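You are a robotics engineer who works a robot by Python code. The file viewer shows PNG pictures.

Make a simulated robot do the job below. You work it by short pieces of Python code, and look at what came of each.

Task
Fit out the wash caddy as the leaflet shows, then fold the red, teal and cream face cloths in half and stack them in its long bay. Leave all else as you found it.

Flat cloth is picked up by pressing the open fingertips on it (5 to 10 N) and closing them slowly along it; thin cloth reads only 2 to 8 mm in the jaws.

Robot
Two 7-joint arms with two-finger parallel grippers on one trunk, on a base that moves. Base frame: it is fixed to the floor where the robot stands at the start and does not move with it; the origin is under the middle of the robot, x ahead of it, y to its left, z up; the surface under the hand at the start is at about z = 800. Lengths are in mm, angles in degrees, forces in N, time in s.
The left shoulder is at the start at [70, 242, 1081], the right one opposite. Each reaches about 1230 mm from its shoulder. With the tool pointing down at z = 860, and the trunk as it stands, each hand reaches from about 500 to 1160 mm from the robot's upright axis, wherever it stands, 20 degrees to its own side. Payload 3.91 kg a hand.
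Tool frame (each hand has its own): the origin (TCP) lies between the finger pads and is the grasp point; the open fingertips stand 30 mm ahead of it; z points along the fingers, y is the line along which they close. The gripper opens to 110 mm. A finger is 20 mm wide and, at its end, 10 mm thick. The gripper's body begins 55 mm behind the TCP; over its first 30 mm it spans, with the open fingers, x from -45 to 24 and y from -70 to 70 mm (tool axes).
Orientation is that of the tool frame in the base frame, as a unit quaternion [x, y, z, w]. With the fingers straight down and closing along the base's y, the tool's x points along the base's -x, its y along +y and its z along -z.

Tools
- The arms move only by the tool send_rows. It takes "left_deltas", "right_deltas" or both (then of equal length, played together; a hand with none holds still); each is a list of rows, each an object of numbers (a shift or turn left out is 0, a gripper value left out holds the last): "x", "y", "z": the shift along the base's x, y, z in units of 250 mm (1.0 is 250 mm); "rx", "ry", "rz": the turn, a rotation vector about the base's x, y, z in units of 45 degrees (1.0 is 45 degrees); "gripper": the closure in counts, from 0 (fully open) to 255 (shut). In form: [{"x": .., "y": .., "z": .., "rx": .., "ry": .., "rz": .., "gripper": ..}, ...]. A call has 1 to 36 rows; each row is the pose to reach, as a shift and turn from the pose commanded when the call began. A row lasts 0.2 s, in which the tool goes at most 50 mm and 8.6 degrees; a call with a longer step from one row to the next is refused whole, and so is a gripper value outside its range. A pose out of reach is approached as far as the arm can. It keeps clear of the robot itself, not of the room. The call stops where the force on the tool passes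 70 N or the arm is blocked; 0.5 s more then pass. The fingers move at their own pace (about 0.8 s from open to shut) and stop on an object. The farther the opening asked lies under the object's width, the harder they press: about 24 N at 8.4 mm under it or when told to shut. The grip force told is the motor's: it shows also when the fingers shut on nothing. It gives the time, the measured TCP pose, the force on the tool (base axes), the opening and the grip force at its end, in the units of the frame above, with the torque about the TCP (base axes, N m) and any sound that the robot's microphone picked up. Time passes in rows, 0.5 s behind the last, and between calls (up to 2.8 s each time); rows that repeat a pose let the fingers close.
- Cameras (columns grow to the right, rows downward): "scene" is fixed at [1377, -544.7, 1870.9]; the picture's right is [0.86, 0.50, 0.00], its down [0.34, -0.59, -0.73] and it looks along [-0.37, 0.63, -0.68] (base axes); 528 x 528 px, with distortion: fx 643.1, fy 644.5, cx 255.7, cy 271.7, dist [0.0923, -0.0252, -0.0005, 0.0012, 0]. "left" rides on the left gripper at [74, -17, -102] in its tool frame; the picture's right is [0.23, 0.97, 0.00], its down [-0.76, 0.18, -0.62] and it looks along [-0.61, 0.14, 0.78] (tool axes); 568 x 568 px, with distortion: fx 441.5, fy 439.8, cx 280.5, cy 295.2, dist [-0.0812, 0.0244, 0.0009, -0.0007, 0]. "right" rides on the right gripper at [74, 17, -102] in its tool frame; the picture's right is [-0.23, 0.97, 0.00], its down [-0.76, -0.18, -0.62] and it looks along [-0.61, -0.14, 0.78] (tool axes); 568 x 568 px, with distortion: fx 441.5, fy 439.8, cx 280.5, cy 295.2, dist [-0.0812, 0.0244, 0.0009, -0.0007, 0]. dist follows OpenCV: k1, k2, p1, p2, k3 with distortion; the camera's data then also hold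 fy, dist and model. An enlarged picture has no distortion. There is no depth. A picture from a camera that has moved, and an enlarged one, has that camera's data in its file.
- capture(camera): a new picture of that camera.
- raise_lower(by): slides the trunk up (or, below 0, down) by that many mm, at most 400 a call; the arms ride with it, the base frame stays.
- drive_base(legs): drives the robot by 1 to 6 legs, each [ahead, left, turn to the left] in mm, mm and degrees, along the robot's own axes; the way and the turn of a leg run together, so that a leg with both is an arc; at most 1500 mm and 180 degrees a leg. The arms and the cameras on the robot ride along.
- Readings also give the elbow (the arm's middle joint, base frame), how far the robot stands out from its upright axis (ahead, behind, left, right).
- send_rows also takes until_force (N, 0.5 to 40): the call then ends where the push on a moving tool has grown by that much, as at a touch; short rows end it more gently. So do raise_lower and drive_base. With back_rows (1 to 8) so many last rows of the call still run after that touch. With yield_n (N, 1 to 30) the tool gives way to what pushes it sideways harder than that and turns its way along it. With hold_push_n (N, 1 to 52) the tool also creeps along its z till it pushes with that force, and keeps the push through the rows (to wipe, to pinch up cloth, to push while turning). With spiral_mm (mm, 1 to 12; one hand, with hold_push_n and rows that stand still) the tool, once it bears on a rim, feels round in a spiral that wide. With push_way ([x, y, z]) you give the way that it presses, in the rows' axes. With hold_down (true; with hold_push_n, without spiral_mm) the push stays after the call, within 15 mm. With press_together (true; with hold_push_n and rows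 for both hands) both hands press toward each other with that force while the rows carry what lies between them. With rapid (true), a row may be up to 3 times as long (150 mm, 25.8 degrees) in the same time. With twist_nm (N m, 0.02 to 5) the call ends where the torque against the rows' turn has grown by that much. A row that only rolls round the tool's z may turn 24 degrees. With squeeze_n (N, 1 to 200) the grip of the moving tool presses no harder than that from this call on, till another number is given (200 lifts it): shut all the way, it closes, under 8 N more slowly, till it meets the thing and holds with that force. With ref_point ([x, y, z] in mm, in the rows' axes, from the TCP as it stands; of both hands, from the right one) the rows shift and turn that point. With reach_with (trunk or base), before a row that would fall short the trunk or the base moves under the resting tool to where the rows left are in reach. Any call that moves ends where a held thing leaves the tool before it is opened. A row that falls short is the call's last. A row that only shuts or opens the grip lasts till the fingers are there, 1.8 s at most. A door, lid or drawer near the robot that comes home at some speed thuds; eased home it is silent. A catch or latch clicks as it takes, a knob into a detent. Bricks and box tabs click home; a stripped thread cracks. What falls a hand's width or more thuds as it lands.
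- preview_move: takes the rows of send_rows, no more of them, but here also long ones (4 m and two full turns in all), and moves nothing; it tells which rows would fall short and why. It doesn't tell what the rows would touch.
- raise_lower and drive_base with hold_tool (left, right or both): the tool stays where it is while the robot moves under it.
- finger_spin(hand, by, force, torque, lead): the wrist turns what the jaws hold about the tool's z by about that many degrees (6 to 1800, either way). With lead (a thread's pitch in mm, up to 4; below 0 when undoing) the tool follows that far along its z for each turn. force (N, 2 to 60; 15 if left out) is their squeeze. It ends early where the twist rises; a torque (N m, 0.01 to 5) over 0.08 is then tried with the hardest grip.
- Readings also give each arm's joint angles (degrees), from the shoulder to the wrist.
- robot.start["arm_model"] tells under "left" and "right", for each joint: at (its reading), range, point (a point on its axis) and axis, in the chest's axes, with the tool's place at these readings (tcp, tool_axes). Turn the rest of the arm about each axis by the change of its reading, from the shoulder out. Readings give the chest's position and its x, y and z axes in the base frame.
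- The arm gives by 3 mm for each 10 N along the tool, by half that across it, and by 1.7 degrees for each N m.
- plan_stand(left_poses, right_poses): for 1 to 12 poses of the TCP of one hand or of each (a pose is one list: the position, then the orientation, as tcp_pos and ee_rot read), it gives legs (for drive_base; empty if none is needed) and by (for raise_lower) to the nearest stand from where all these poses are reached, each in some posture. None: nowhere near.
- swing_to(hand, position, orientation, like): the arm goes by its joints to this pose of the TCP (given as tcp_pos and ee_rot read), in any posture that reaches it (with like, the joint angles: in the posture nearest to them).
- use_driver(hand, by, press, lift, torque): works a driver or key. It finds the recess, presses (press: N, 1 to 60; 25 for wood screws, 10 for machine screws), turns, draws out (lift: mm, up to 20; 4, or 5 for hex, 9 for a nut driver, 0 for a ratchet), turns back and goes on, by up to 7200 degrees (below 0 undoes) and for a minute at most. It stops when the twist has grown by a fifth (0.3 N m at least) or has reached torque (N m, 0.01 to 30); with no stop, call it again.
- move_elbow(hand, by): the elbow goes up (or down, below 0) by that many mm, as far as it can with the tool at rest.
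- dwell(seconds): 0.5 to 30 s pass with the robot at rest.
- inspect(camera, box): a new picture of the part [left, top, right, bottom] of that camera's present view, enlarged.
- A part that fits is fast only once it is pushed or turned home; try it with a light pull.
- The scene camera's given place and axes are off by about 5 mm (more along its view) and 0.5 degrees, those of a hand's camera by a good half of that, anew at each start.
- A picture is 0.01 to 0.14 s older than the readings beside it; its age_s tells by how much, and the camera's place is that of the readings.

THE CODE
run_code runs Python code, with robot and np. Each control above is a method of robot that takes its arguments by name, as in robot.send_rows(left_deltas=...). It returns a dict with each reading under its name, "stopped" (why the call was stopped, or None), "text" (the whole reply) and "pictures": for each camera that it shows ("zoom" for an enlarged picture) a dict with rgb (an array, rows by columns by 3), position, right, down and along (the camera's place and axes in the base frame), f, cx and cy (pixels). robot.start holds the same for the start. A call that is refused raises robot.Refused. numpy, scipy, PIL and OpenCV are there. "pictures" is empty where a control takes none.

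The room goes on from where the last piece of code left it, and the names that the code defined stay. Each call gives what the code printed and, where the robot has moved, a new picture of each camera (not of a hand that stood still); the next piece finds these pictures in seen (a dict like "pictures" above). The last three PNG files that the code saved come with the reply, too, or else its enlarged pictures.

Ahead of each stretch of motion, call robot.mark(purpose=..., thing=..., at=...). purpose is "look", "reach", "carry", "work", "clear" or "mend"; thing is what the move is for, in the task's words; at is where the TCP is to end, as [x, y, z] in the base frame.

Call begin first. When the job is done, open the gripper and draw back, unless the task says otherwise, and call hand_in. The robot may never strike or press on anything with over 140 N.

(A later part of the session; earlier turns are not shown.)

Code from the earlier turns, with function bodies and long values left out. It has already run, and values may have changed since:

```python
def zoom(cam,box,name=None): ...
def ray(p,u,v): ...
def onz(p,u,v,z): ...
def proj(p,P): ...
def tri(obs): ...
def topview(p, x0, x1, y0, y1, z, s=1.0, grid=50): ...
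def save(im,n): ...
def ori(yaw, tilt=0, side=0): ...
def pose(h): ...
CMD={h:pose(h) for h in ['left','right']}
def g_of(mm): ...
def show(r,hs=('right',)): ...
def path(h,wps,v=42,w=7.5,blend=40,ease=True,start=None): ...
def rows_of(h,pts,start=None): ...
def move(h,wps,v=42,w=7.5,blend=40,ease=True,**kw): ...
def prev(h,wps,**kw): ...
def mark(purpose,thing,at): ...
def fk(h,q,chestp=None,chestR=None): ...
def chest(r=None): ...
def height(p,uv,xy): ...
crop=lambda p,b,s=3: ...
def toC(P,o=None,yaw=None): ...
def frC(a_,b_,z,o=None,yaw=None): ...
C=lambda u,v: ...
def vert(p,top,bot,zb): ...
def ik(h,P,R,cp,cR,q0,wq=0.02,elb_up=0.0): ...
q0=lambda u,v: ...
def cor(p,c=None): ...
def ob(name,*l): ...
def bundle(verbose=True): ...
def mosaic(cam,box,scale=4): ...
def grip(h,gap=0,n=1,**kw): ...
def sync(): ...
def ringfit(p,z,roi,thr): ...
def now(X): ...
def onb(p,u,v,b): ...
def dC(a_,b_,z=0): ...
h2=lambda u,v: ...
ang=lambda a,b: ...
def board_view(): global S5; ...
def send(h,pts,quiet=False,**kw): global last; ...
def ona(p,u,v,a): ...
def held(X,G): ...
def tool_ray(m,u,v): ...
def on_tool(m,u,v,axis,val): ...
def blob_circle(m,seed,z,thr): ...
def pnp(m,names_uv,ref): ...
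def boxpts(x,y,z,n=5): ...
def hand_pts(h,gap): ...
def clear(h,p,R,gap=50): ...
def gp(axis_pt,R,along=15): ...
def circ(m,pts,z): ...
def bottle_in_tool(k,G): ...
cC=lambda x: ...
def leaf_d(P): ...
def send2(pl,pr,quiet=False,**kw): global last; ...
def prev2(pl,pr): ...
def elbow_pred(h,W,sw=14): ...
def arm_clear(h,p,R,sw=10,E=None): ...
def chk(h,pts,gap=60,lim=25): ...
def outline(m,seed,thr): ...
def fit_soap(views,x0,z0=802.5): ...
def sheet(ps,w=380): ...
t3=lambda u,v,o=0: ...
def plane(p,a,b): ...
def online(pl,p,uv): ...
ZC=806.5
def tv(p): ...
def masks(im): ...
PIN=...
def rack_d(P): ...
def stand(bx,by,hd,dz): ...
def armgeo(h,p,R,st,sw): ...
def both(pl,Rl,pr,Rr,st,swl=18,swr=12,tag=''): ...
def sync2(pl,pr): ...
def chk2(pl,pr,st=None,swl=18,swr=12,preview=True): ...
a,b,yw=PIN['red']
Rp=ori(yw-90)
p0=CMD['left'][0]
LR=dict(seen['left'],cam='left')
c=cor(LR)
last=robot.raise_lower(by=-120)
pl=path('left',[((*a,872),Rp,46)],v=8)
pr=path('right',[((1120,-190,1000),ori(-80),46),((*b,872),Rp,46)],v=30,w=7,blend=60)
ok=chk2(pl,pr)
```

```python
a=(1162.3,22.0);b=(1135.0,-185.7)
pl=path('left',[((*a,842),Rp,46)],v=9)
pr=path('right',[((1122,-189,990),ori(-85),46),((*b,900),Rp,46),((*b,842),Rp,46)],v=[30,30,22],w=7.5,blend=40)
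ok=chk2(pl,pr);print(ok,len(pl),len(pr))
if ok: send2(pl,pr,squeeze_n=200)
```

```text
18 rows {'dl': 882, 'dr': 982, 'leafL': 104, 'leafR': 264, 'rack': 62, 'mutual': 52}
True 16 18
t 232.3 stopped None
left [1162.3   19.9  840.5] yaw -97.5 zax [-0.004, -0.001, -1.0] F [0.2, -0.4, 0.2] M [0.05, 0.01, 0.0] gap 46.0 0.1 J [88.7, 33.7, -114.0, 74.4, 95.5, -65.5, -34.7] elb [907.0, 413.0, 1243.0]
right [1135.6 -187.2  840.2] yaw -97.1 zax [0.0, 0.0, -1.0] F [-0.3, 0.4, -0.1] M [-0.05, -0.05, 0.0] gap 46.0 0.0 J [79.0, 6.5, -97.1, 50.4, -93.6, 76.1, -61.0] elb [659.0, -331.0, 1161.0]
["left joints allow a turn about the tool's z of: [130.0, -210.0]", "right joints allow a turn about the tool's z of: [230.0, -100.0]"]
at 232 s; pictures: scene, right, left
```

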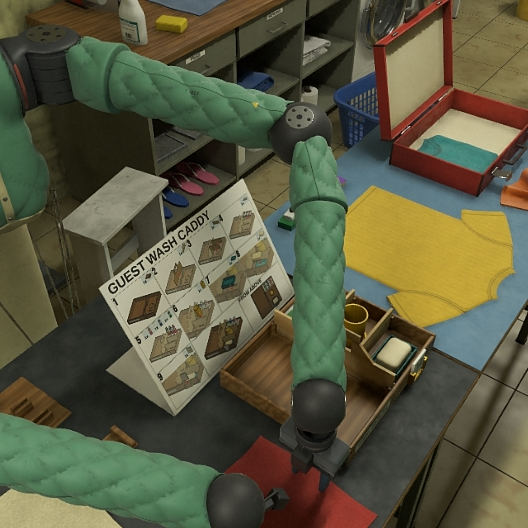

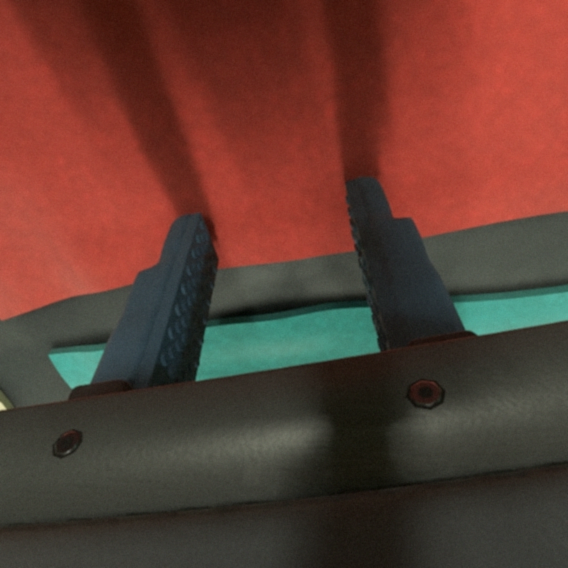

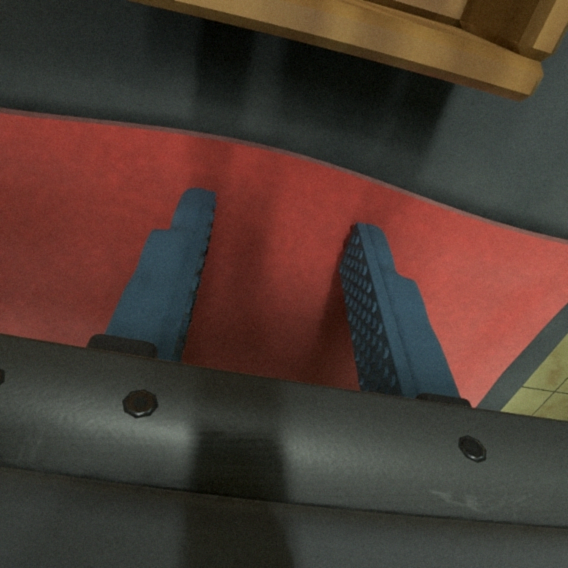

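```python
def pinch_rows(h,g0=46,n0=6):
    p,R=CMD[h];return [(p,R,g0)]*n0+[(p,R,g) for g in np.linspace(g0,0,10)[1:]]+[(p,R,0)]
mark('reach','red face cloth',(*a,834))
r=send2(pinch_rows('left'),pinch_rows('right'),hold_push_n=7)
```

```text
t 240.8 stopped None
left [1162.4   19.7  833.2] yaw -97.7 zax [-0.003, -0.005, -1.0] F [0.8, -0.3, 7.0] M [0.08, -0.02, -0.03] gap 7.0 4.5 J [87.8, 33.5, -113.5, 73.6, 95.2, -65.2, -35.1] elb [907.0, 411.0, 1236.0]
right [1135.7 -187.1  832.9] yaw -97.2 zax [-0.001, 0.002, -1.0] F [0.5, 0.0, 8.4] M [-0.1, -0.03, 0.02] gap 7.0 3.8 J [78.4, 6.0, -97.1, 49.1, -93.6, 75.7, -61.5] elb [660.0, -326.0, 1155.0]
["left joints allow a turn about the tool's z of: [130.0, -210.0]", "right joints allow a turn about the tool's z of: [230.0, -100.0]"]
at 241 s; pictures: scene, right, left
```

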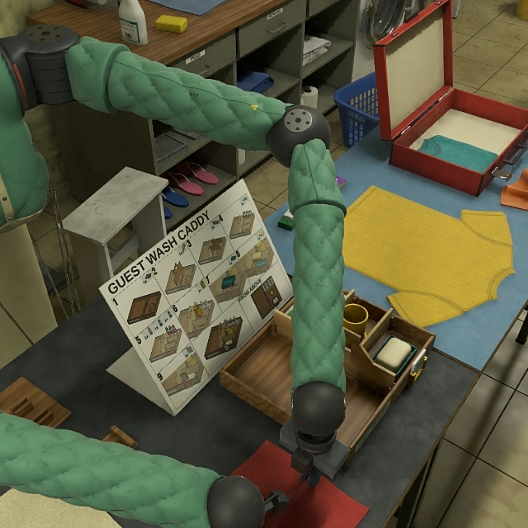

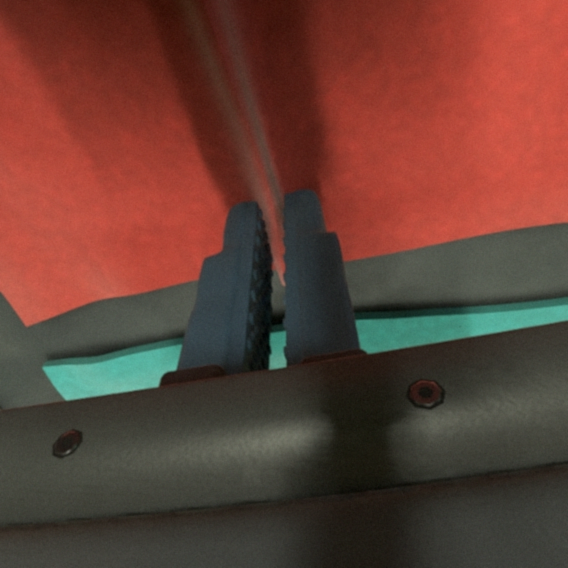

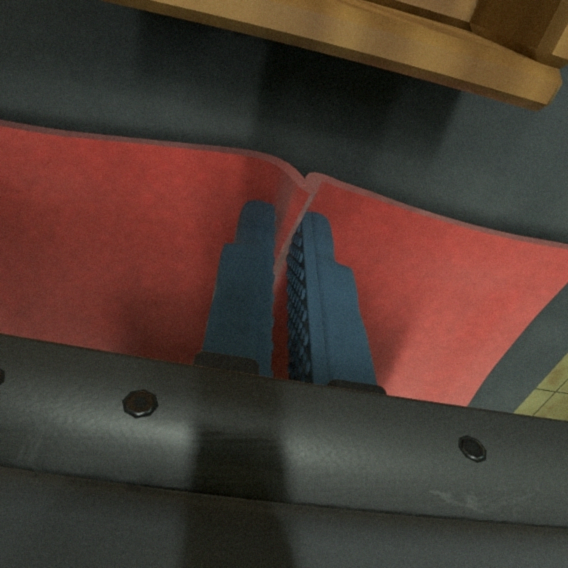

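```python
print(g_of(0),g_of(5.1),g_of(46))
print(r['text'][-600:])
save(mosaic('left',[180,120,420,400],4),'a.png');save(mosaic('right',[160,100,400,380],4),'b.png')
q=robot.capture(camera='left');print({k:v for k,v in q.items() if 'finger' in k or k=='time_s'})
```

```text
255.0 243.1772727272727 148.36363636363635
ean force: [-0.3, 0.68, 6.4]
right_moment: [-0.1, -0.03, 0.02]
right_finger_gap: 7.0
right_finger_force: 3.8
right_joint angles: [78.4, 6.0, -97.1, 49.1, -93.6, 75.7, -61.5]
right_elbow: [660.0, -326.0, 1155.0]
left joints allow a turn about the tool's z of: [130.0, -210.0]
right joints allow a turn about the tool's z of: [230.0, -100.0]
trunk travel left (down, up): [-714.0, 226.0]
robot x, y, heading: [208.0, 151.3, -23.1]
stands out: [1050.0, 270.0, 610.0, 350.0]
chest position: [224.4, 147.7, 1267.7]
chest axes: [[0.92, -0.3919, -0.0109], [0.3919, 0.92, -0.0021], [0.0108, -0.0024, 0.9999]]
{}
at 241 s; pictures: a.png, b.png
```

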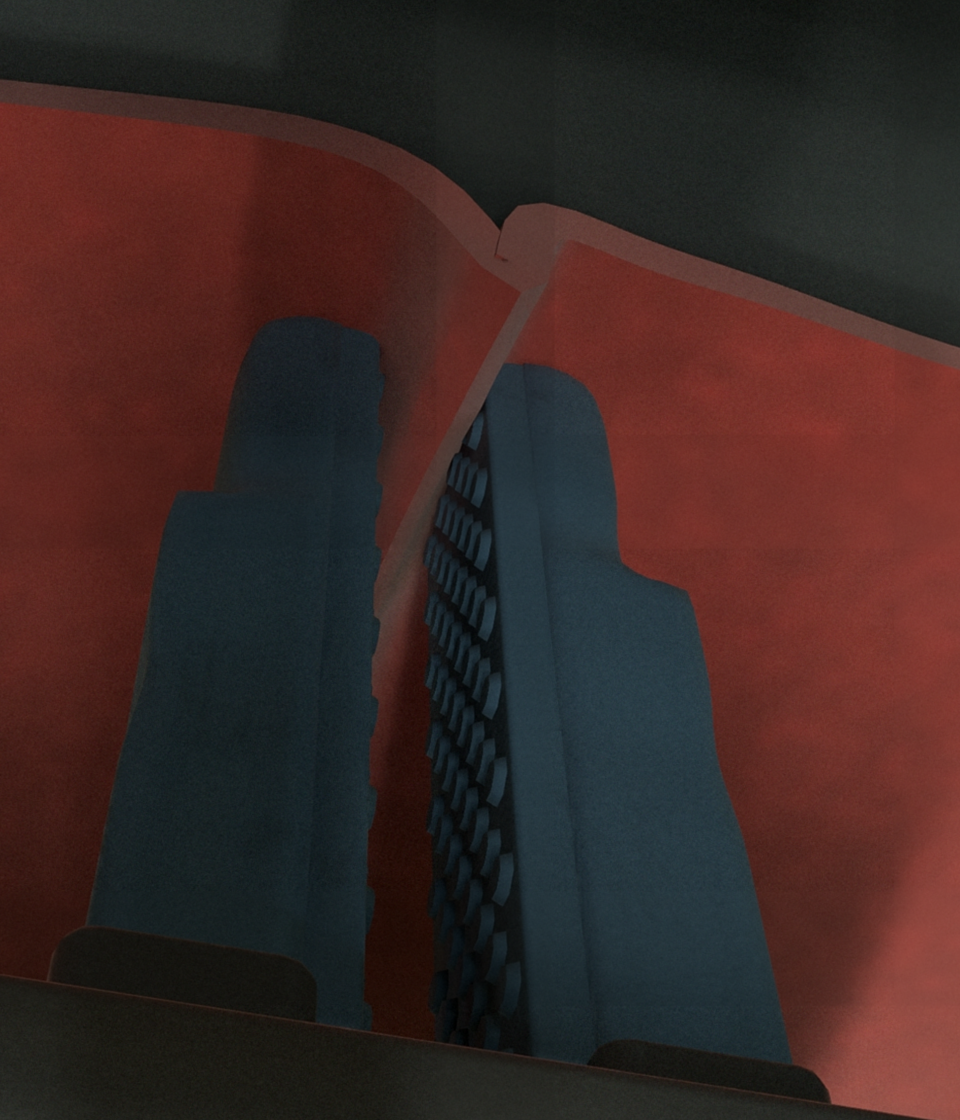

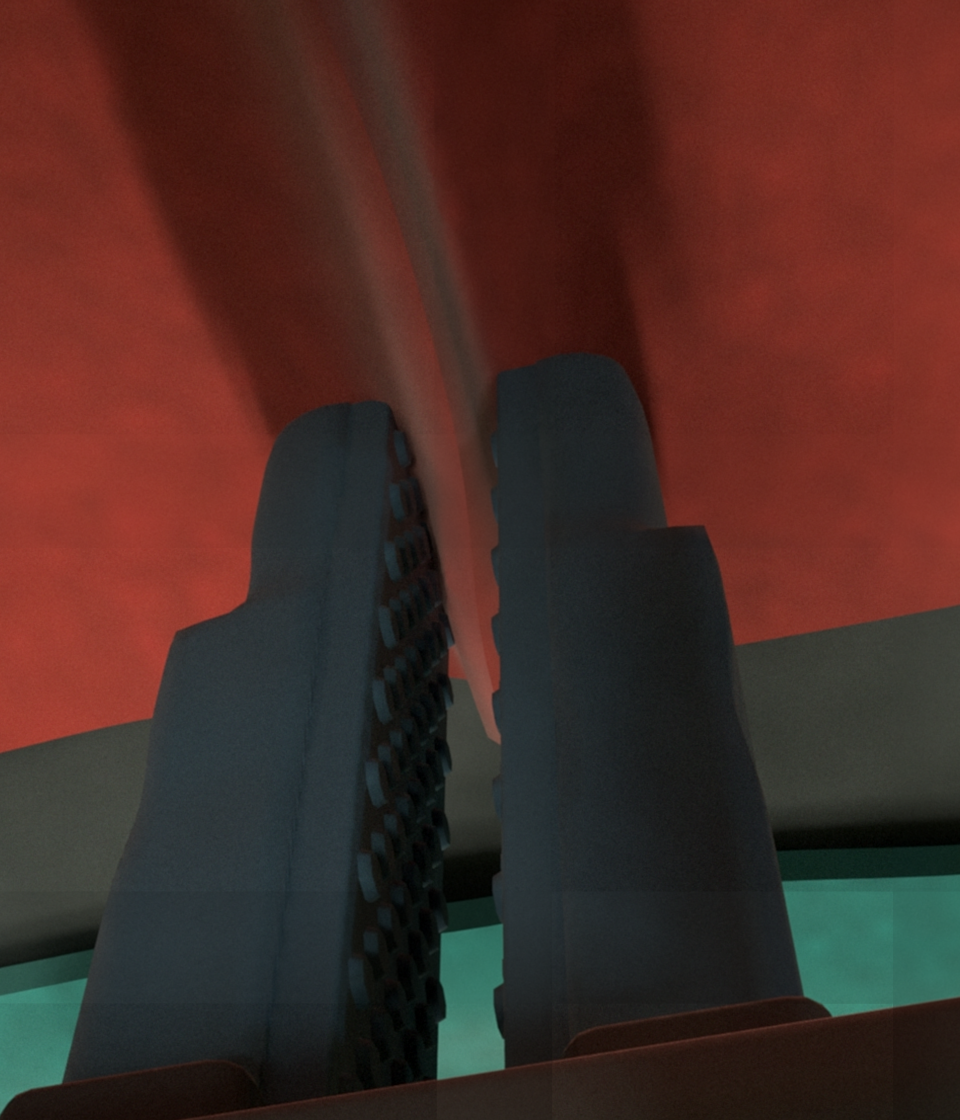

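```python
PL0=CMD['left'][0].copy();PR0=CMD['right'][0].copy()
mark('work','red face cloth',(PL0[0],PL0[1],1000))
pl=path('left',[(PL0+[0,0,12],Rp,0),((PL0[0],PL0[1],1000),Rp,0)],v=[8,20])
pr=path('right',[(PR0+[0,0,12],Rp,0),((PR0[0],PR0[1],1000),Rp,0)],v=[8,20])
ok=chk2(pl,pr);print(ok,len(pl),len(pr))
if ok: send2(pl,pr)
```

```text
11 rows {'dl': 885, 'dr': 985, 'leafL': 101, 'leafR': 262, 'rack': 124, 'mutual': 63}
True 11 11
t 243.5 stopped None
left [1162.5   19.7  997.7] yaw -97.5 zax [-0.003, -0.003, -1.0] F [0.3, -0.7, 0.0] M [0.03, 0.04, 0.0] gap 6.5 3.3 J [98.2, 36.8, -111.1, 79.9, 99.3, -74.9, -33.8] elb [901.0, 442.0, 1320.0]
right [1136.  -187.5  996.5] yaw -97.3 zax [-0.006, 0.0, -1.0] F [0.0, 1.2, -0.2] M [-0.11, -0.02, -0.01] gap 4.2 24.1 J [87.5, 9.5, -93.9, 57.3, -90.1, 84.7, -57.8] elb [655.0, -359.0, 1242.0]
["left joints allow a turn about the tool's z of: [130.0, -210.0]", "right joints allow a turn about the tool's z of: [230.0, -110.0]"]
at 243 s; pictures: scene, right, left
```

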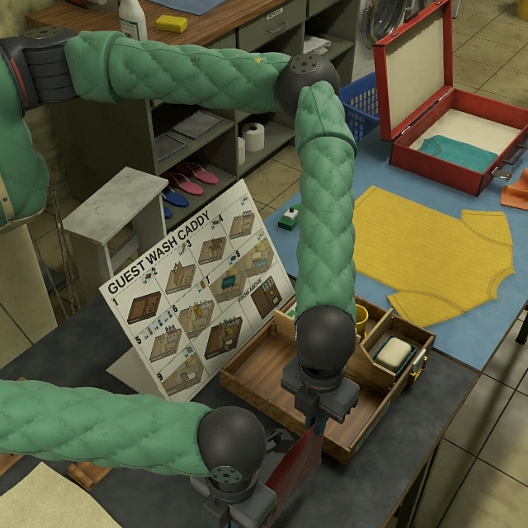

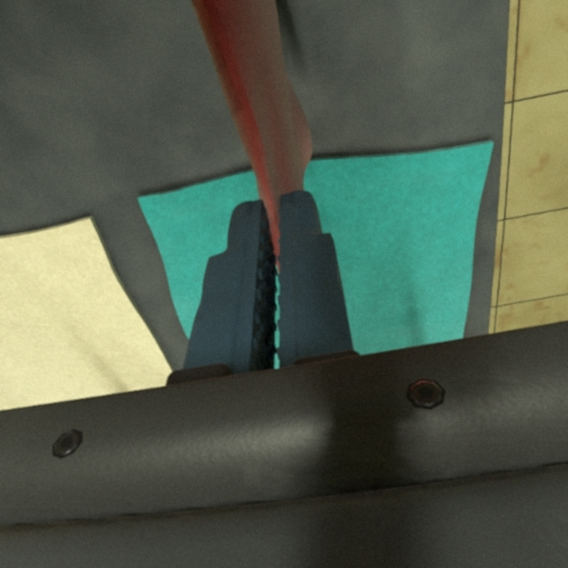

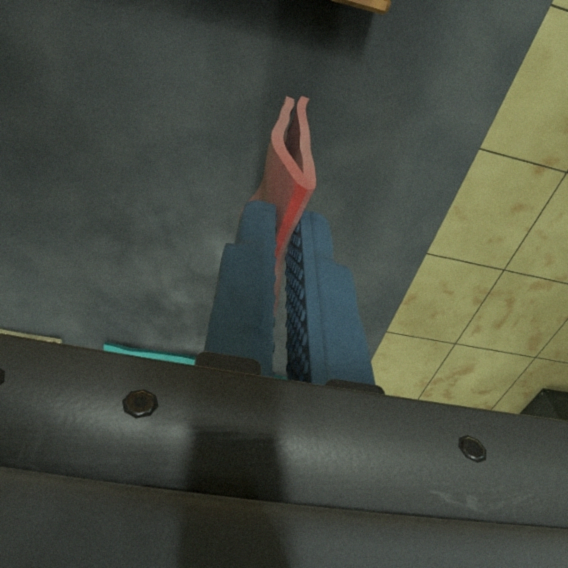

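```python
HL=mosaic('left',[220,70,350,280],5);save(HL,'a.png')
HS=mosaic('scene',[230,400,370,528],6);save(HS,'b.png')
```

```text
at 246 s; pictures: a.png, b.png
```

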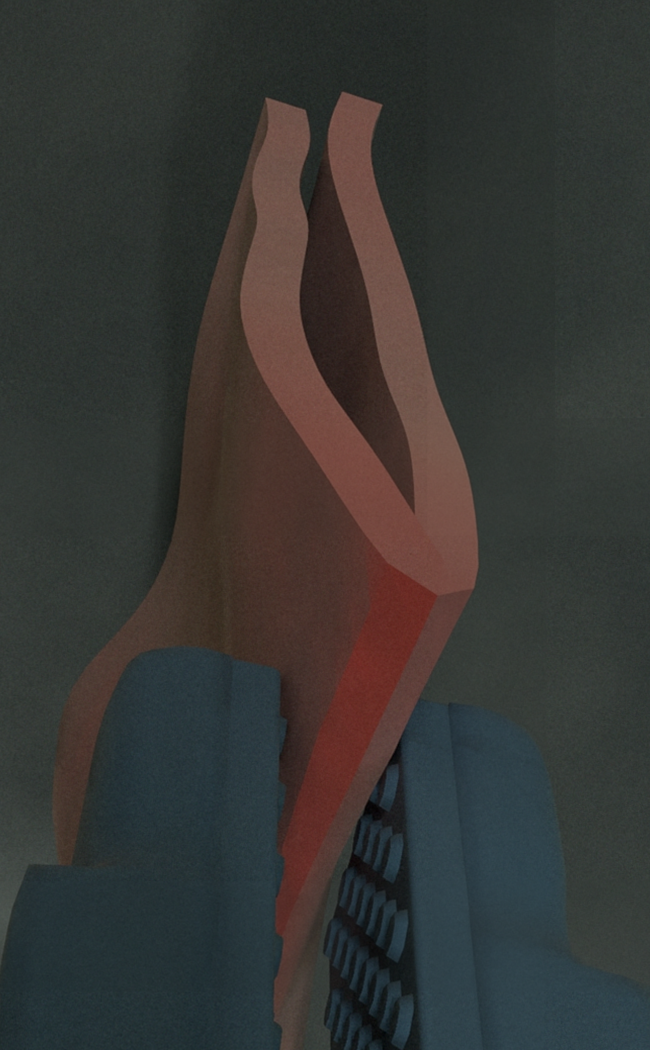

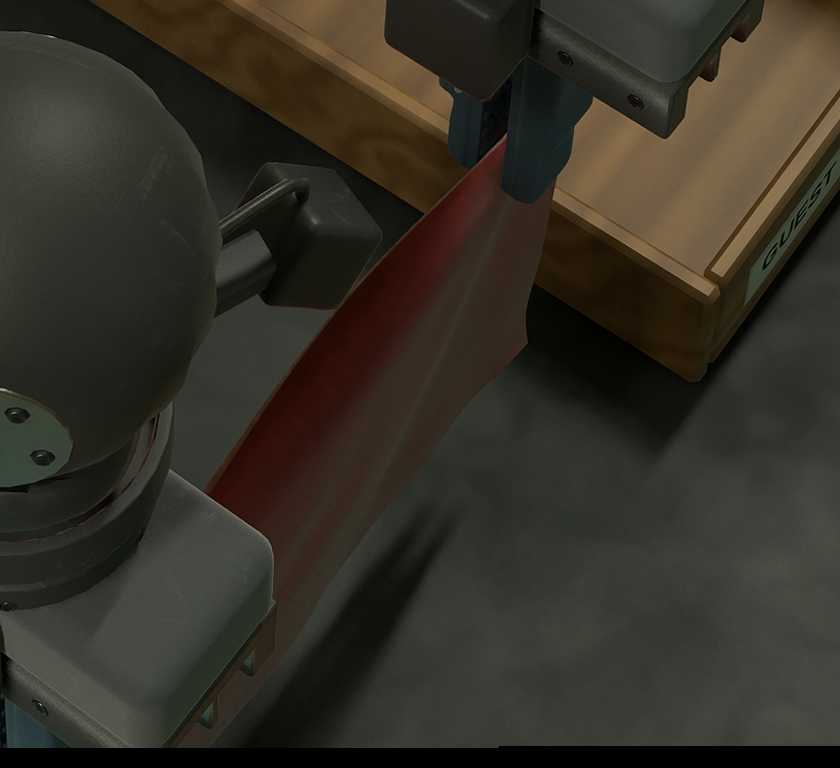

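```python
p,R=pose('left')
X,e=tri([(cor(HL),380,104),(cor(HS),527,345)]);print('corner',X,e,'tool',R.inv().apply(X-p))
for nm,uv in dict(c_near=(286,103),c_far=(362,98),apex=(438,595)).items():
    print(nm,[on_tool(HL,*uv,0,xx).round(1).tolist() for xx in (20,24,28)])
S=cor(HS)
# bottom edge and fold line on the vertical plane through both hands
pr_=pose('right')[0];n=np.cross(p-pr_,[0,0,1]);n/=np.linalg.norm(n)
def onpl(cam,uv,off=0):
    o,d=ray(cam,*uv);return o+d*((p+n*off-o)@n)/(d@n)
print(n)
print('bottom',[onpl(S,uv,5).round().tolist() for uv in [(527,345),(470,400),(430,465),(370,530),(325,595),(270,670)]])
print('fold',[onpl(S,uv).round().tolist() for uv in [(505,135),(440,200),(370,272),(290,365),(208,490)]])
```

```text
corner [1167.8   37.   855.1] [0.3, 0.3] tool [ 18.3   3.4 142.5]
c_near [[20.0, -6.6, 127.4], [24.0, -7.3, 111.0], [28.0, -8.0, 94.5]]
c_far [[20.0, 1.2, 136.4], [24.0, -0.1, 119.3], [28.0, -1.4, 102.2]]
apex [[20.0, 4.0, 23.6], [24.0, 2.5, 14.6], [28.0, 1.0, 5.6]]
[ 1.  -0.1  0. ]
bottom [[1169.0, 32.0, 863.0], [1165.0, 2.0, 875.0], [1163.0, -17.0, 866.0], [1159.0, -47.0, 874.0], [1156.0, -68.0, 869.0], [1153.0, -94.0, 867.0]]
fold [[1162.0, 16.0, 986.0], [1158.0, -15.0, 994.0], [1154.0, -47.0, 1001.0], [1150.0, -82.0, 1003.0], [1145.0, -116.0, 990.0]]
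at 246 s; pictures: none, as the robot has not moved
```

```python
def bar(c,ang,half):
    # c: centre, ang: hands' yaw; left hand lies on the camera side of the centre
    R=ori(ang);u=R.as_matrix()[:,0]
    return (np.array(c)+u*half,R,0),(np.array(c)-u*half,R,0)
def carry_rows(c1,ang1,n=24,rot=(0,0.85),via=None,half1=None):
    pl0,pr0=CMD['left'][0],CMD['right'][0];c0=(pl0+pr0)/2;d=pl0-pr0;half=np.linalg.norm(d[:2])/2;half1=half1 or half
    ang0=np.degrees(np.arctan2(d[1],d[0]))-180
    while ang0-ang1>180: ang0-=360
    while ang0-ang1<-180: ang0+=360
    sm=lambda t:(lambda t:0.35*t+0.65*(1-np.cos(np.pi*t))/2)(np.clip(t,0,1))
    PLs,PRs=[],[]
    for i in range(1,n+1):
        t=i/n;s=sm(t);k=sm((t-rot[0])/(rot[1]-rot[0]))
        c=c0+(np.array(c1)-c0)*s if via is None else (1-s)**2*c0+2*s*(1-s)*np.array(via)+s*s*np.array(c1)
        l,r=bar(c,ang0+(ang1-ang0)*k,half+(half1-half)*s);PLs.append(l);PRs.append(r)
    return PLs,PRs,half1
AC=149.7
pl,pr,half=carry_rows(frC(AC,158,1008),-187.1,24,via=(1120,60,1030))
print(half,[ (toC(l[0]).round().tolist(),toC(r[0]).round().tolist()) for l,r in zip(pl[::3],pr[::3])])
ok=chk2(pl,pr);print(ok)
def lay_rows(bz,half):
    o=[bar(frC(AC,b_,z),-187.1,half) for b_,z in bz];return [x[0] for x in o],[x[1] for x in o]
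l2,r2=lay_rows([(158,980),(158,950),(138,941),(110,914),(75,878),(44,848)],half)
print(chk2(pl+l2,pr+r2))
```

```text
104.25824907411403 [([263.0, -61.0, 1001.0], [255.0, -269.0, 1001.0]), ([272.0, -39.0, 1006.0], [230.0, -243.0, 1006.0]), ([285.0, -10.0, 1011.0], [192.0, -197.0, 1011.0]), ([294.0, 20.0, 1015.0], [150.0, -130.0, 1015.0]), ([295.0, 50.0, 1017.0], [111.0, -49.0, 1017.0]), ([286.0, 80.0, 1016.0], [83.0, 33.0, 1016.0]), ([272.0, 111.0, 1013.0], [63.0, 101.0, 1013.0]), ([259.0, 143.0, 1010.0], [51.0, 143.0, 1010.0])]
24 rows {'dl': 866, 'dr': 951, 'leafL': 171, 'leafR': 137, 'rack': 118, 'mutual': 35}
True
30 rows {'dl': 866, 'dr': 951, 'leafL': 110, 'leafR': 58, 'rack': 118, 'mutual': 35}
True
at 246 s; pictures: scene
```

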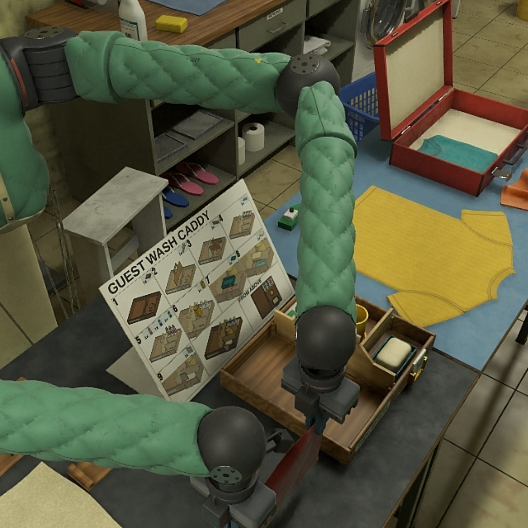

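```python
l2,r2=lay_rows([(158,996),(158,980),(158,968),(158,963)],half)
mark('carry','red face cloth',frC(AC+half,44,848))
send2(pl+l2,pr+r2)
print(toC(pose('left')[0]),toC(pose('right')[0]))
```

```text
t 251.6 stopped None
left [1182.1  242.6  960.7] yaw 173.0 zax [0.0, -0.0, -1.0] F [0.0, -0.6, 0.1] M [0.09, 0.06, 0.09] gap 4.0 23.8 J [95.9, 55.1, -110.2, 86.0, 94.0, -74.6, -134.0] elb [847.0, 603.0, 1290.0]
right [975.4 267.8 959.8] yaw 172.9 zax [-0.0, -0.006, -1.0] F [0.6, 0.5, -0.3] M [-0.07, 0.01, 0.08] gap 4.5 24.2 J [85.1, -12.2, -96.6, 75.1, -93.9, 83.4, 71.8] elb [716.0, -165.0, 1219.0]
["left joints allow a turn about the tool's z of: [30.0, -310.0]", "right joints allow a turn about the tool's z of: [100.0, -240.0]"]
[253.1 158.3 960.7] [ 44.8 157.8 959.8]
at 252 s; pictures: scene, right, left
```

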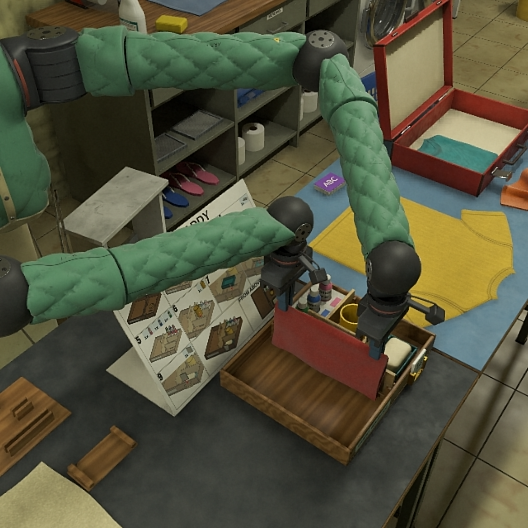

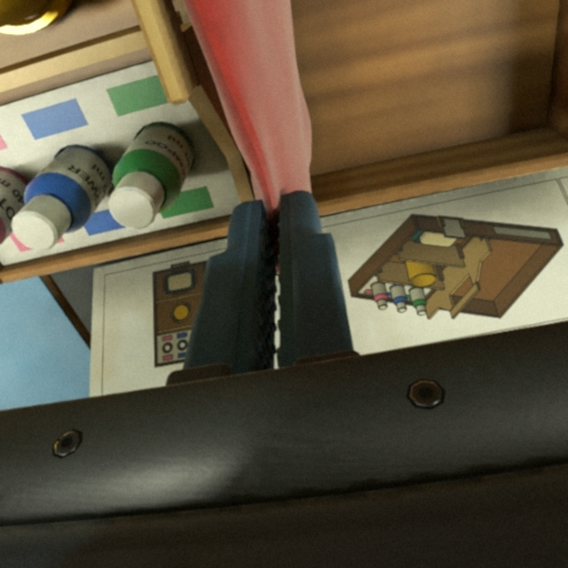

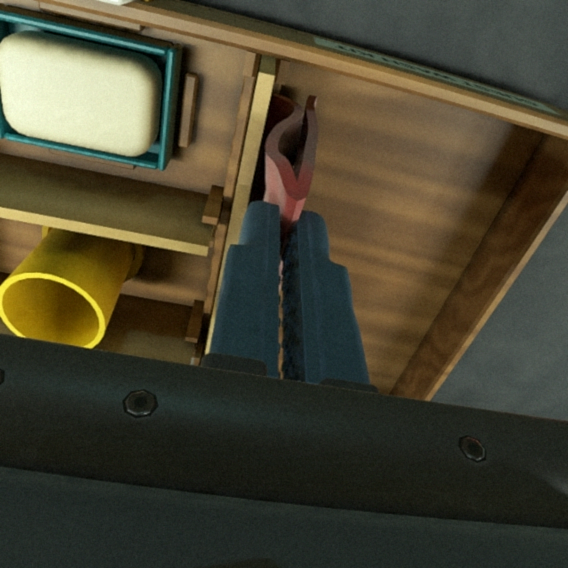

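```python
HL=mosaic('left',[220,50,350,250],5);save(HL,'a.png')
HS=mosaic('scene',[250,290,410,430],6);save(HS,'b.png')
```

```text
at 252 s; pictures: a.png, b.png
```

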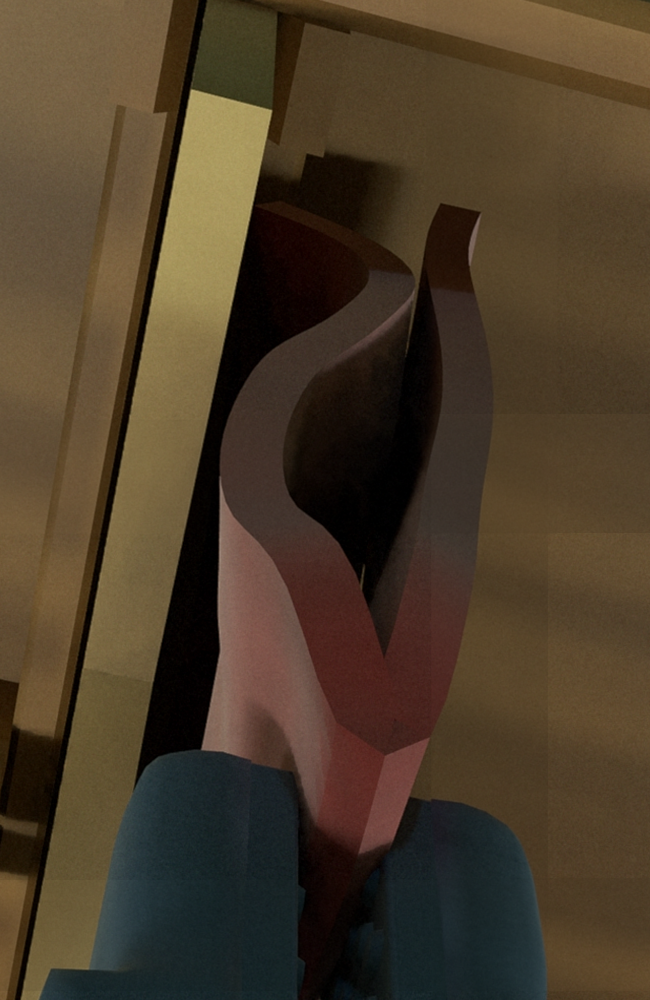

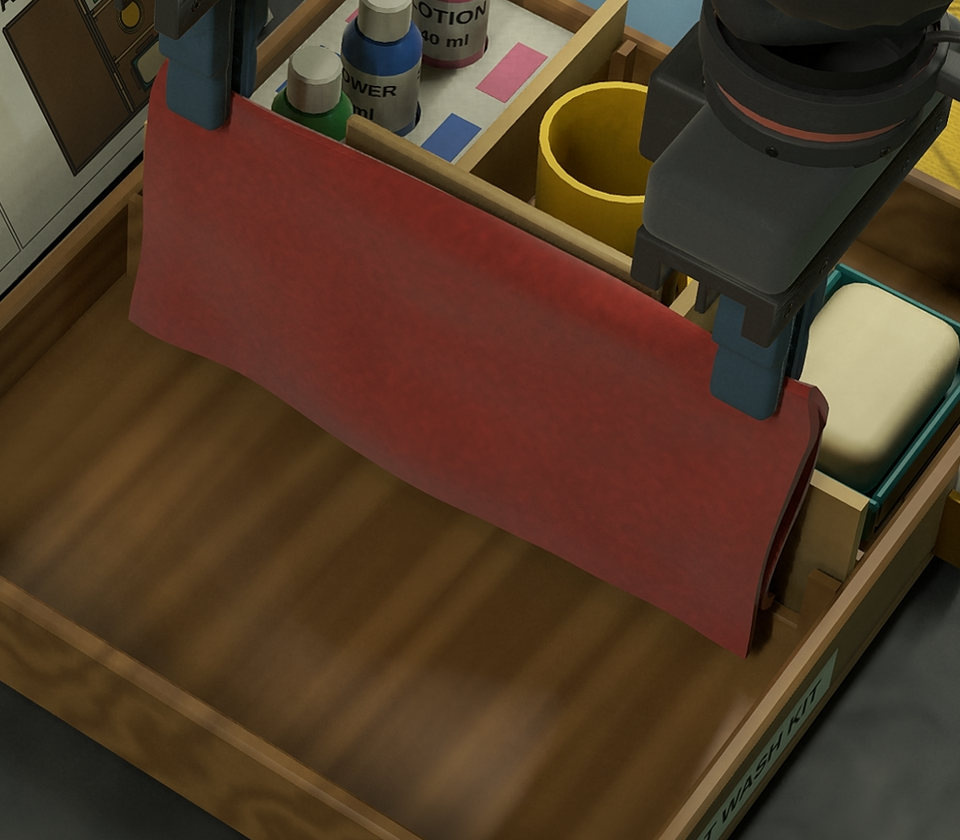

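```python
X,e=tri([(cor(HL),480,212),(cor(HS),746,657)]);print('corner',toC(X),e)
S=cor(HS)
def onbC(cam,uv,bb):
    o,d=ray(cam,*uv);n=dC(0,1,0);return toC(o+d*((frC(0,bb,0)-o)@n)/(d@n))
for bb in (146,150,154): print(bb,[onbC(S,uv,bb)[[0,2]].round().tolist() for uv in [(130,318),(240,371),(370,460),(500,528),(620,588),(746,657)]])
```

```text
corner [274.1 144.8 821.4] [0.9, 0.9]
146 [[22.0, 814.0], [70.0, 819.0], [125.0, 811.0], [178.0, 814.0], [225.0, 818.0], [273.0, 820.0]]
150 [[19.0, 808.0], [67.0, 813.0], [123.0, 805.0], [176.0, 808.0], [223.0, 813.0], [271.0, 814.0]]
154 [[16.0, 802.0], [65.0, 807.0], [121.0, 799.0], [174.0, 803.0], [221.0, 807.0], [270.0, 808.0]]
at 252 s; pictures: none, as the robot has not moved
```

```python
l2,r2=lay_rows([(162,960),(164,955),(161,951),(154,948),(145,944),(135,938),(124,929),(112,918),(101,907),(95,901)],half)
send2(l2,r2)
print(toC(pose('left')[0]),toC(pose('right')[0]))
HL=mosaic('left',[120,30,380,290],4);save(HL,'a.png')
HS=mosaic('scene',[230,290,410,450],6);save(HS,'b.png')
```

```text
t 254.6 stopped None
left [1174.6  180.1  898.1] yaw 173.0 zax [0.0, -0.0, -1.0] F [-0.2, -0.7, 0.0] M [0.1, 0.02, 0.08] gap 4.0 23.8 J [91.1, 49.2, -110.4, 83.5, 92.5, -70.4, -130.2] elb [871.0, 554.0, 1263.0]
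right [967.9 205.5 897.4] yaw 172.9 zax [-0.0, -0.006, -1.0] F [0.5, 0.8, -0.3] M [-0.12, 0.01, 0.08] gap 4.5 24.0 J [82.1, -6.5, -99.8, 78.9, -96.8, 79.8, 70.8] elb [703.0, -216.0, 1189.0]
["left joints allow a turn about the tool's z of: [40.0, -300.0]", "right joints allow a turn about the tool's z of: [100.0, -240.0]"]
[253.4  95.3 898.1] [ 45.1  95.  897.4]
at 255 s; pictures: scene, right, left, a.png, b.png
```

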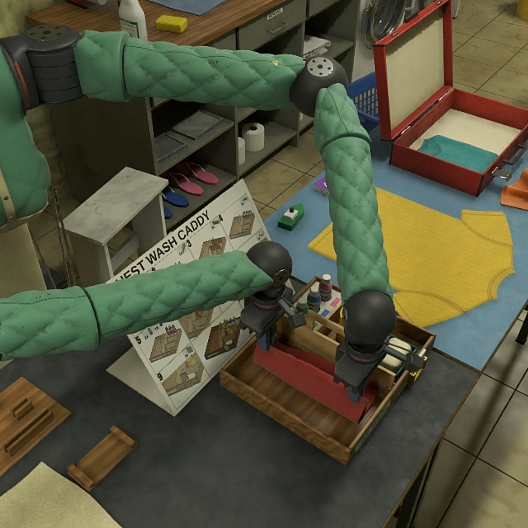

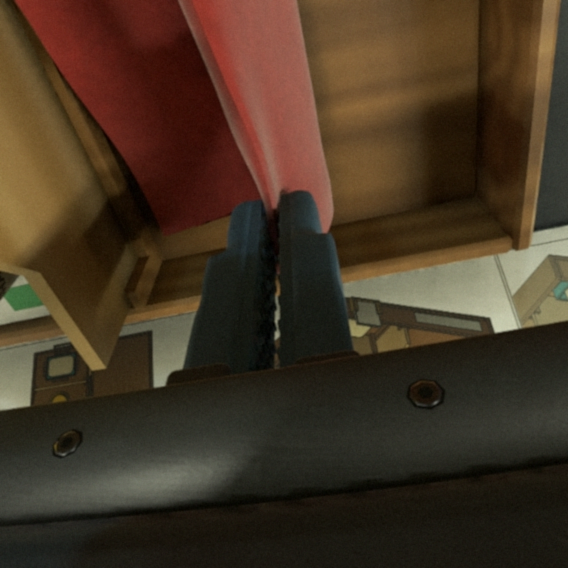

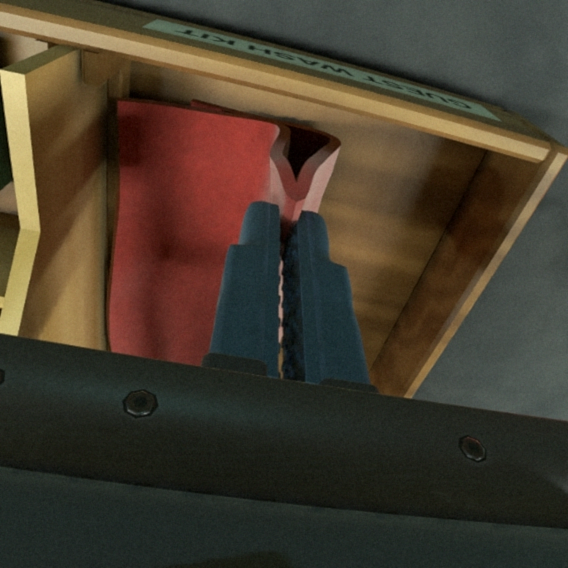

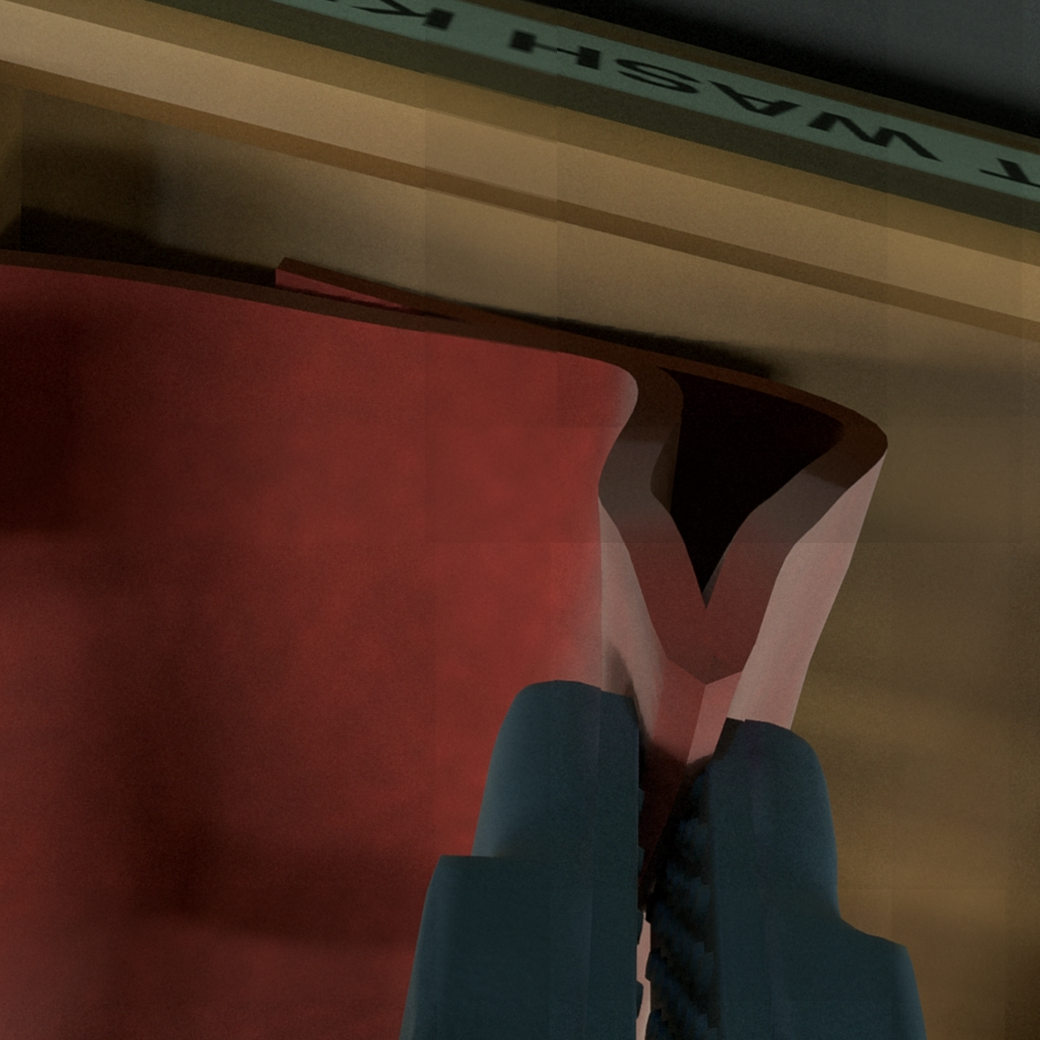

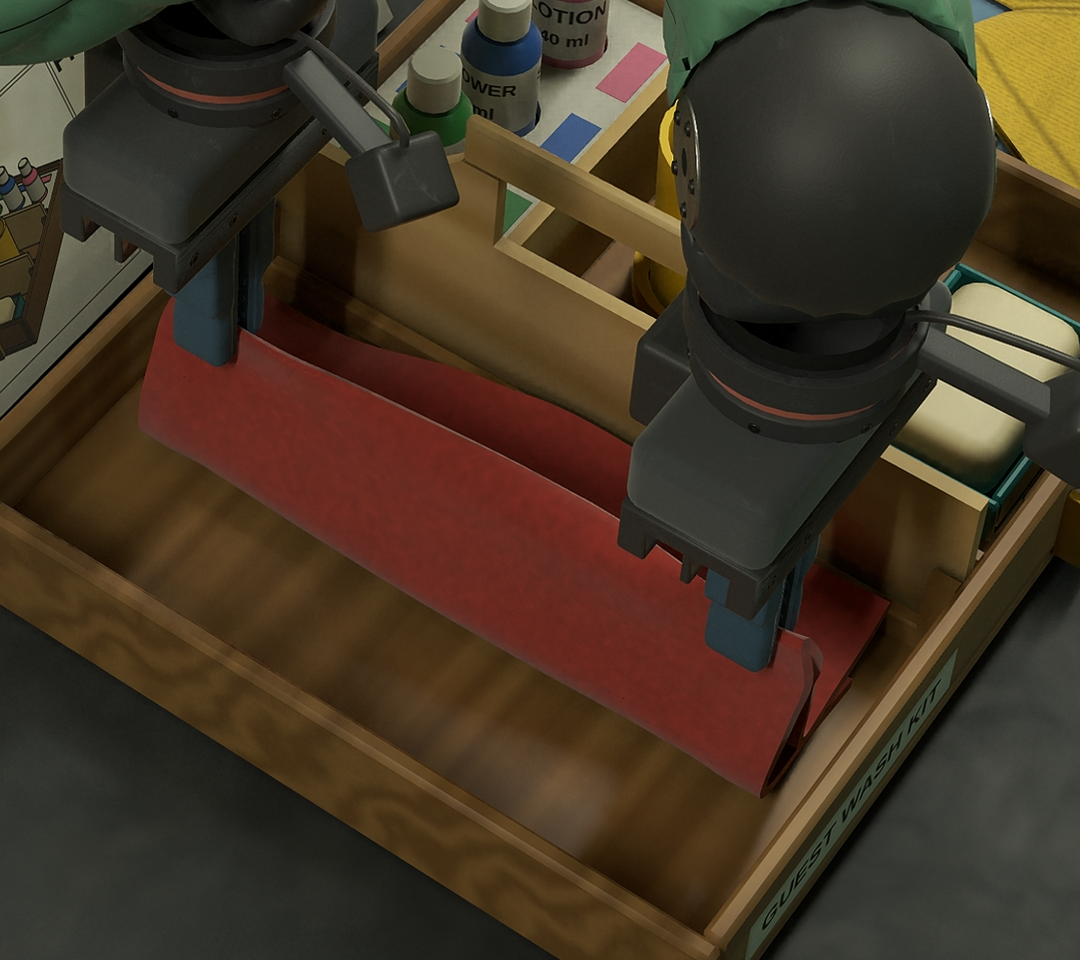

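```python
cl=cor(dict(seen['left'],cam='left'));cr=cor(dict(seen['right'],cam='right'))
print('upper far corner',toC(onz(cl,118,101,817)),'lower far corner',toC(onz(cor(HL),277,268,815)))
print('upper edge (left cam)',[toC(onz(cl,u,v,818))[:2].round().tolist() for u,v in [(119,150),(118,210),(110,280),(110,350)]])
print('upper edge (right cam)',[toC(onz(cr,u,v,818))[:2].round().tolist() for u,v in [(161,235),(135,185),(100,125),(55,60),(15,2)]])
```

```text
upper far corner [268.7 166.2 817. ] lower far corner [274.4 137.6 815. ]
upper edge (left cam) [[248.0, 165.0], [219.0, 165.0], [176.0, 169.0], [123.0, 169.0]]
upper edge (right cam) [[23.0, 157.0], [50.0, 158.0], [78.0, 161.0], [105.0, 167.0], [126.0, 171.0]]
at 255 s; pictures: none, as the robot has not moved
```

```python
l2,r2=lay_rows([(90,901),(83,901),(76,900),(70,898),(67,896)],half)
send2(l2,r2)
print(toC(pose('left')[0]),toC(pose('right')[0]))
HL=mosaic('left',[60,30,380,290],3);save(HL,'a.png')
```

```text
t 256.1 stopped None
left [1171.   152.   893.4] yaw 173.0 zax [0.0, -0.0, -1.0] F [0.0, -0.3, 0.1] M [0.05, 0.02, 0.08] gap 4.0 23.9 J [90.3, 47.0, -109.7, 82.8, 92.2, -70.4, -128.5] elb [878.0, 534.0, 1258.0]
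right [964.9 177.4 892.1] yaw 172.9 zax [-0.0, -0.006, -1.0] F [0.2, 0.7, -0.4] M [-0.09, 0.0, 0.07] gap 4.5 24.3 J [82.1, -3.8, -100.1, 81.0, -97.1, 79.4, 70.3] elb [697.0, -240.9, 1188.0]
["left joints allow a turn about the tool's z of: [40.0, -300.0]", "right joints allow a turn about the tool's z of: [100.0, -240.0]"]
[253.3  67.  893.4] [ 45.6  66.7 892.1]
at 256 s; pictures: scene, right, left, a.png
```

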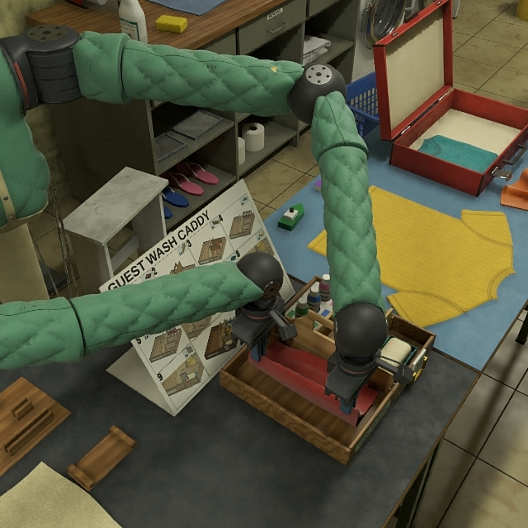

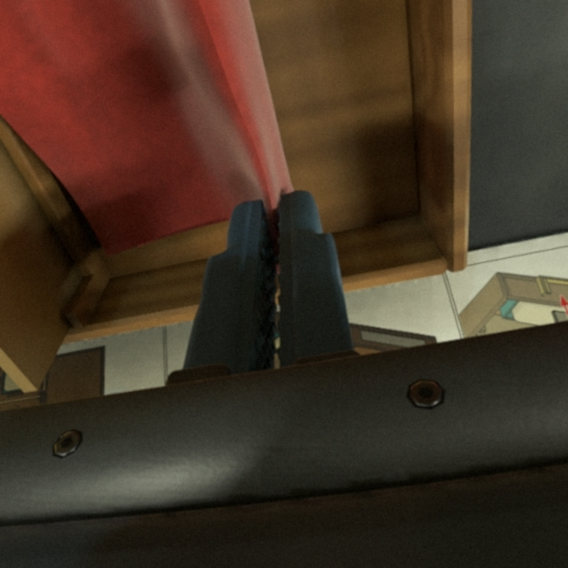

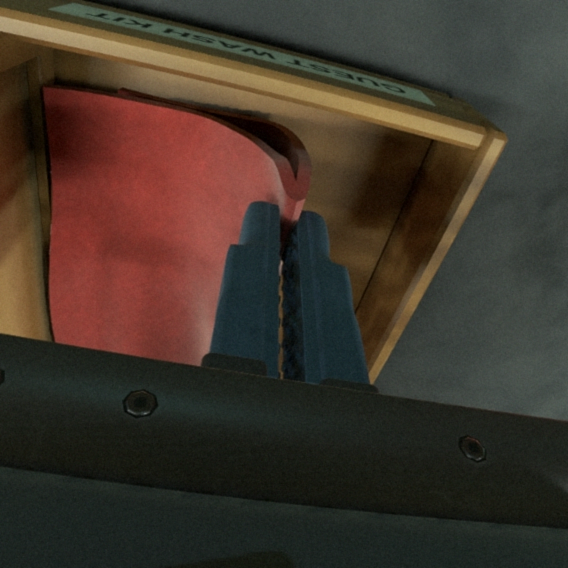

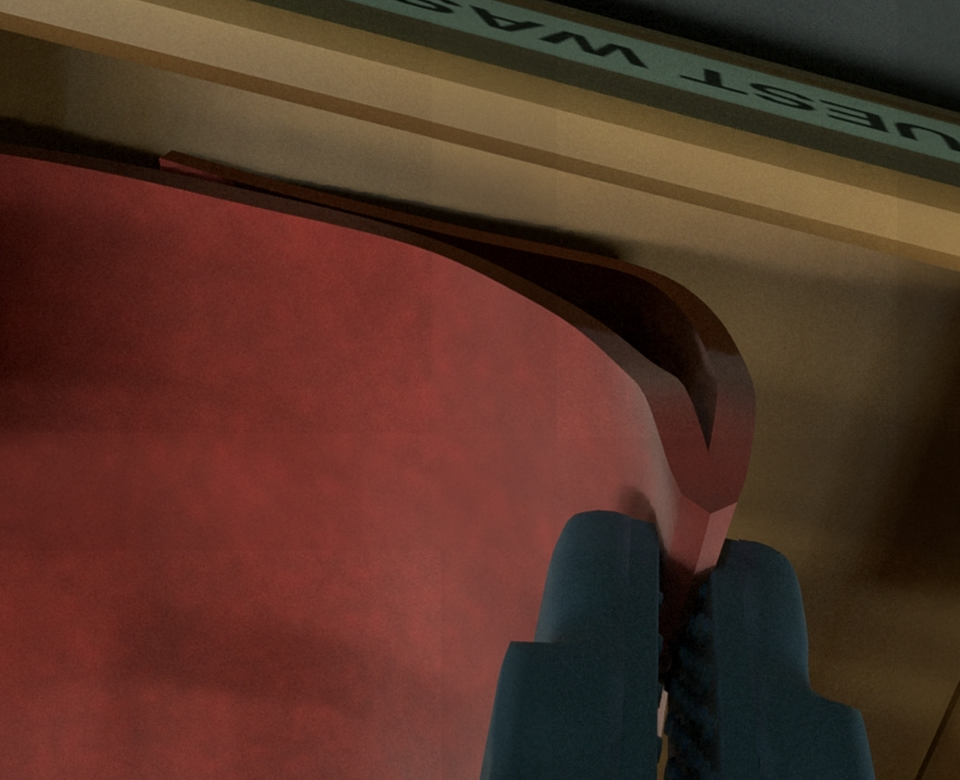

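```python
l2,r2=lay_rows([(62,895),(56,894),(50,892),(45,889),(42,886)],half)
send2(l2,r2)
print(toC(pose('left')[0]),toC(pose('right')[0]))
HL=mosaic('left',[0,30,380,290],3);save(HL,'a.png')
```

```text
t 257.5 stopped None
left [1168.4  127.3  883.3] yaw 173.0 zax [0.0, -0.0, -1.0] F [0.0, -0.7, 0.3] M [0.12, 0.05, 0.08] gap 4.0 23.6 J [89.3, 44.7, -109.7, 81.6, 92.0, -69.6, -127.3] elb [885.0, 514.0, 1255.0]
right [961.5 152.8 882.5] yaw 172.9 zax [-0.0, -0.006, -1.0] F [0.3, 0.6, -0.3] M [-0.08, -0.02, 0.07] gap 4.5 24.3 J [81.5, -1.6, -100.8, 82.4, -97.9, 78.5, 69.7] elb [690.0, -261.0, 1186.0]
["left joints allow a turn about the tool's z of: [40.0, -300.0]", "right joints allow a turn about the tool's z of: [100.0, -240.0]"]
[253.7  42.2 883.3] [ 45.3  41.9 882.5]
at 258 s; pictures: scene, right, left, a.png
```

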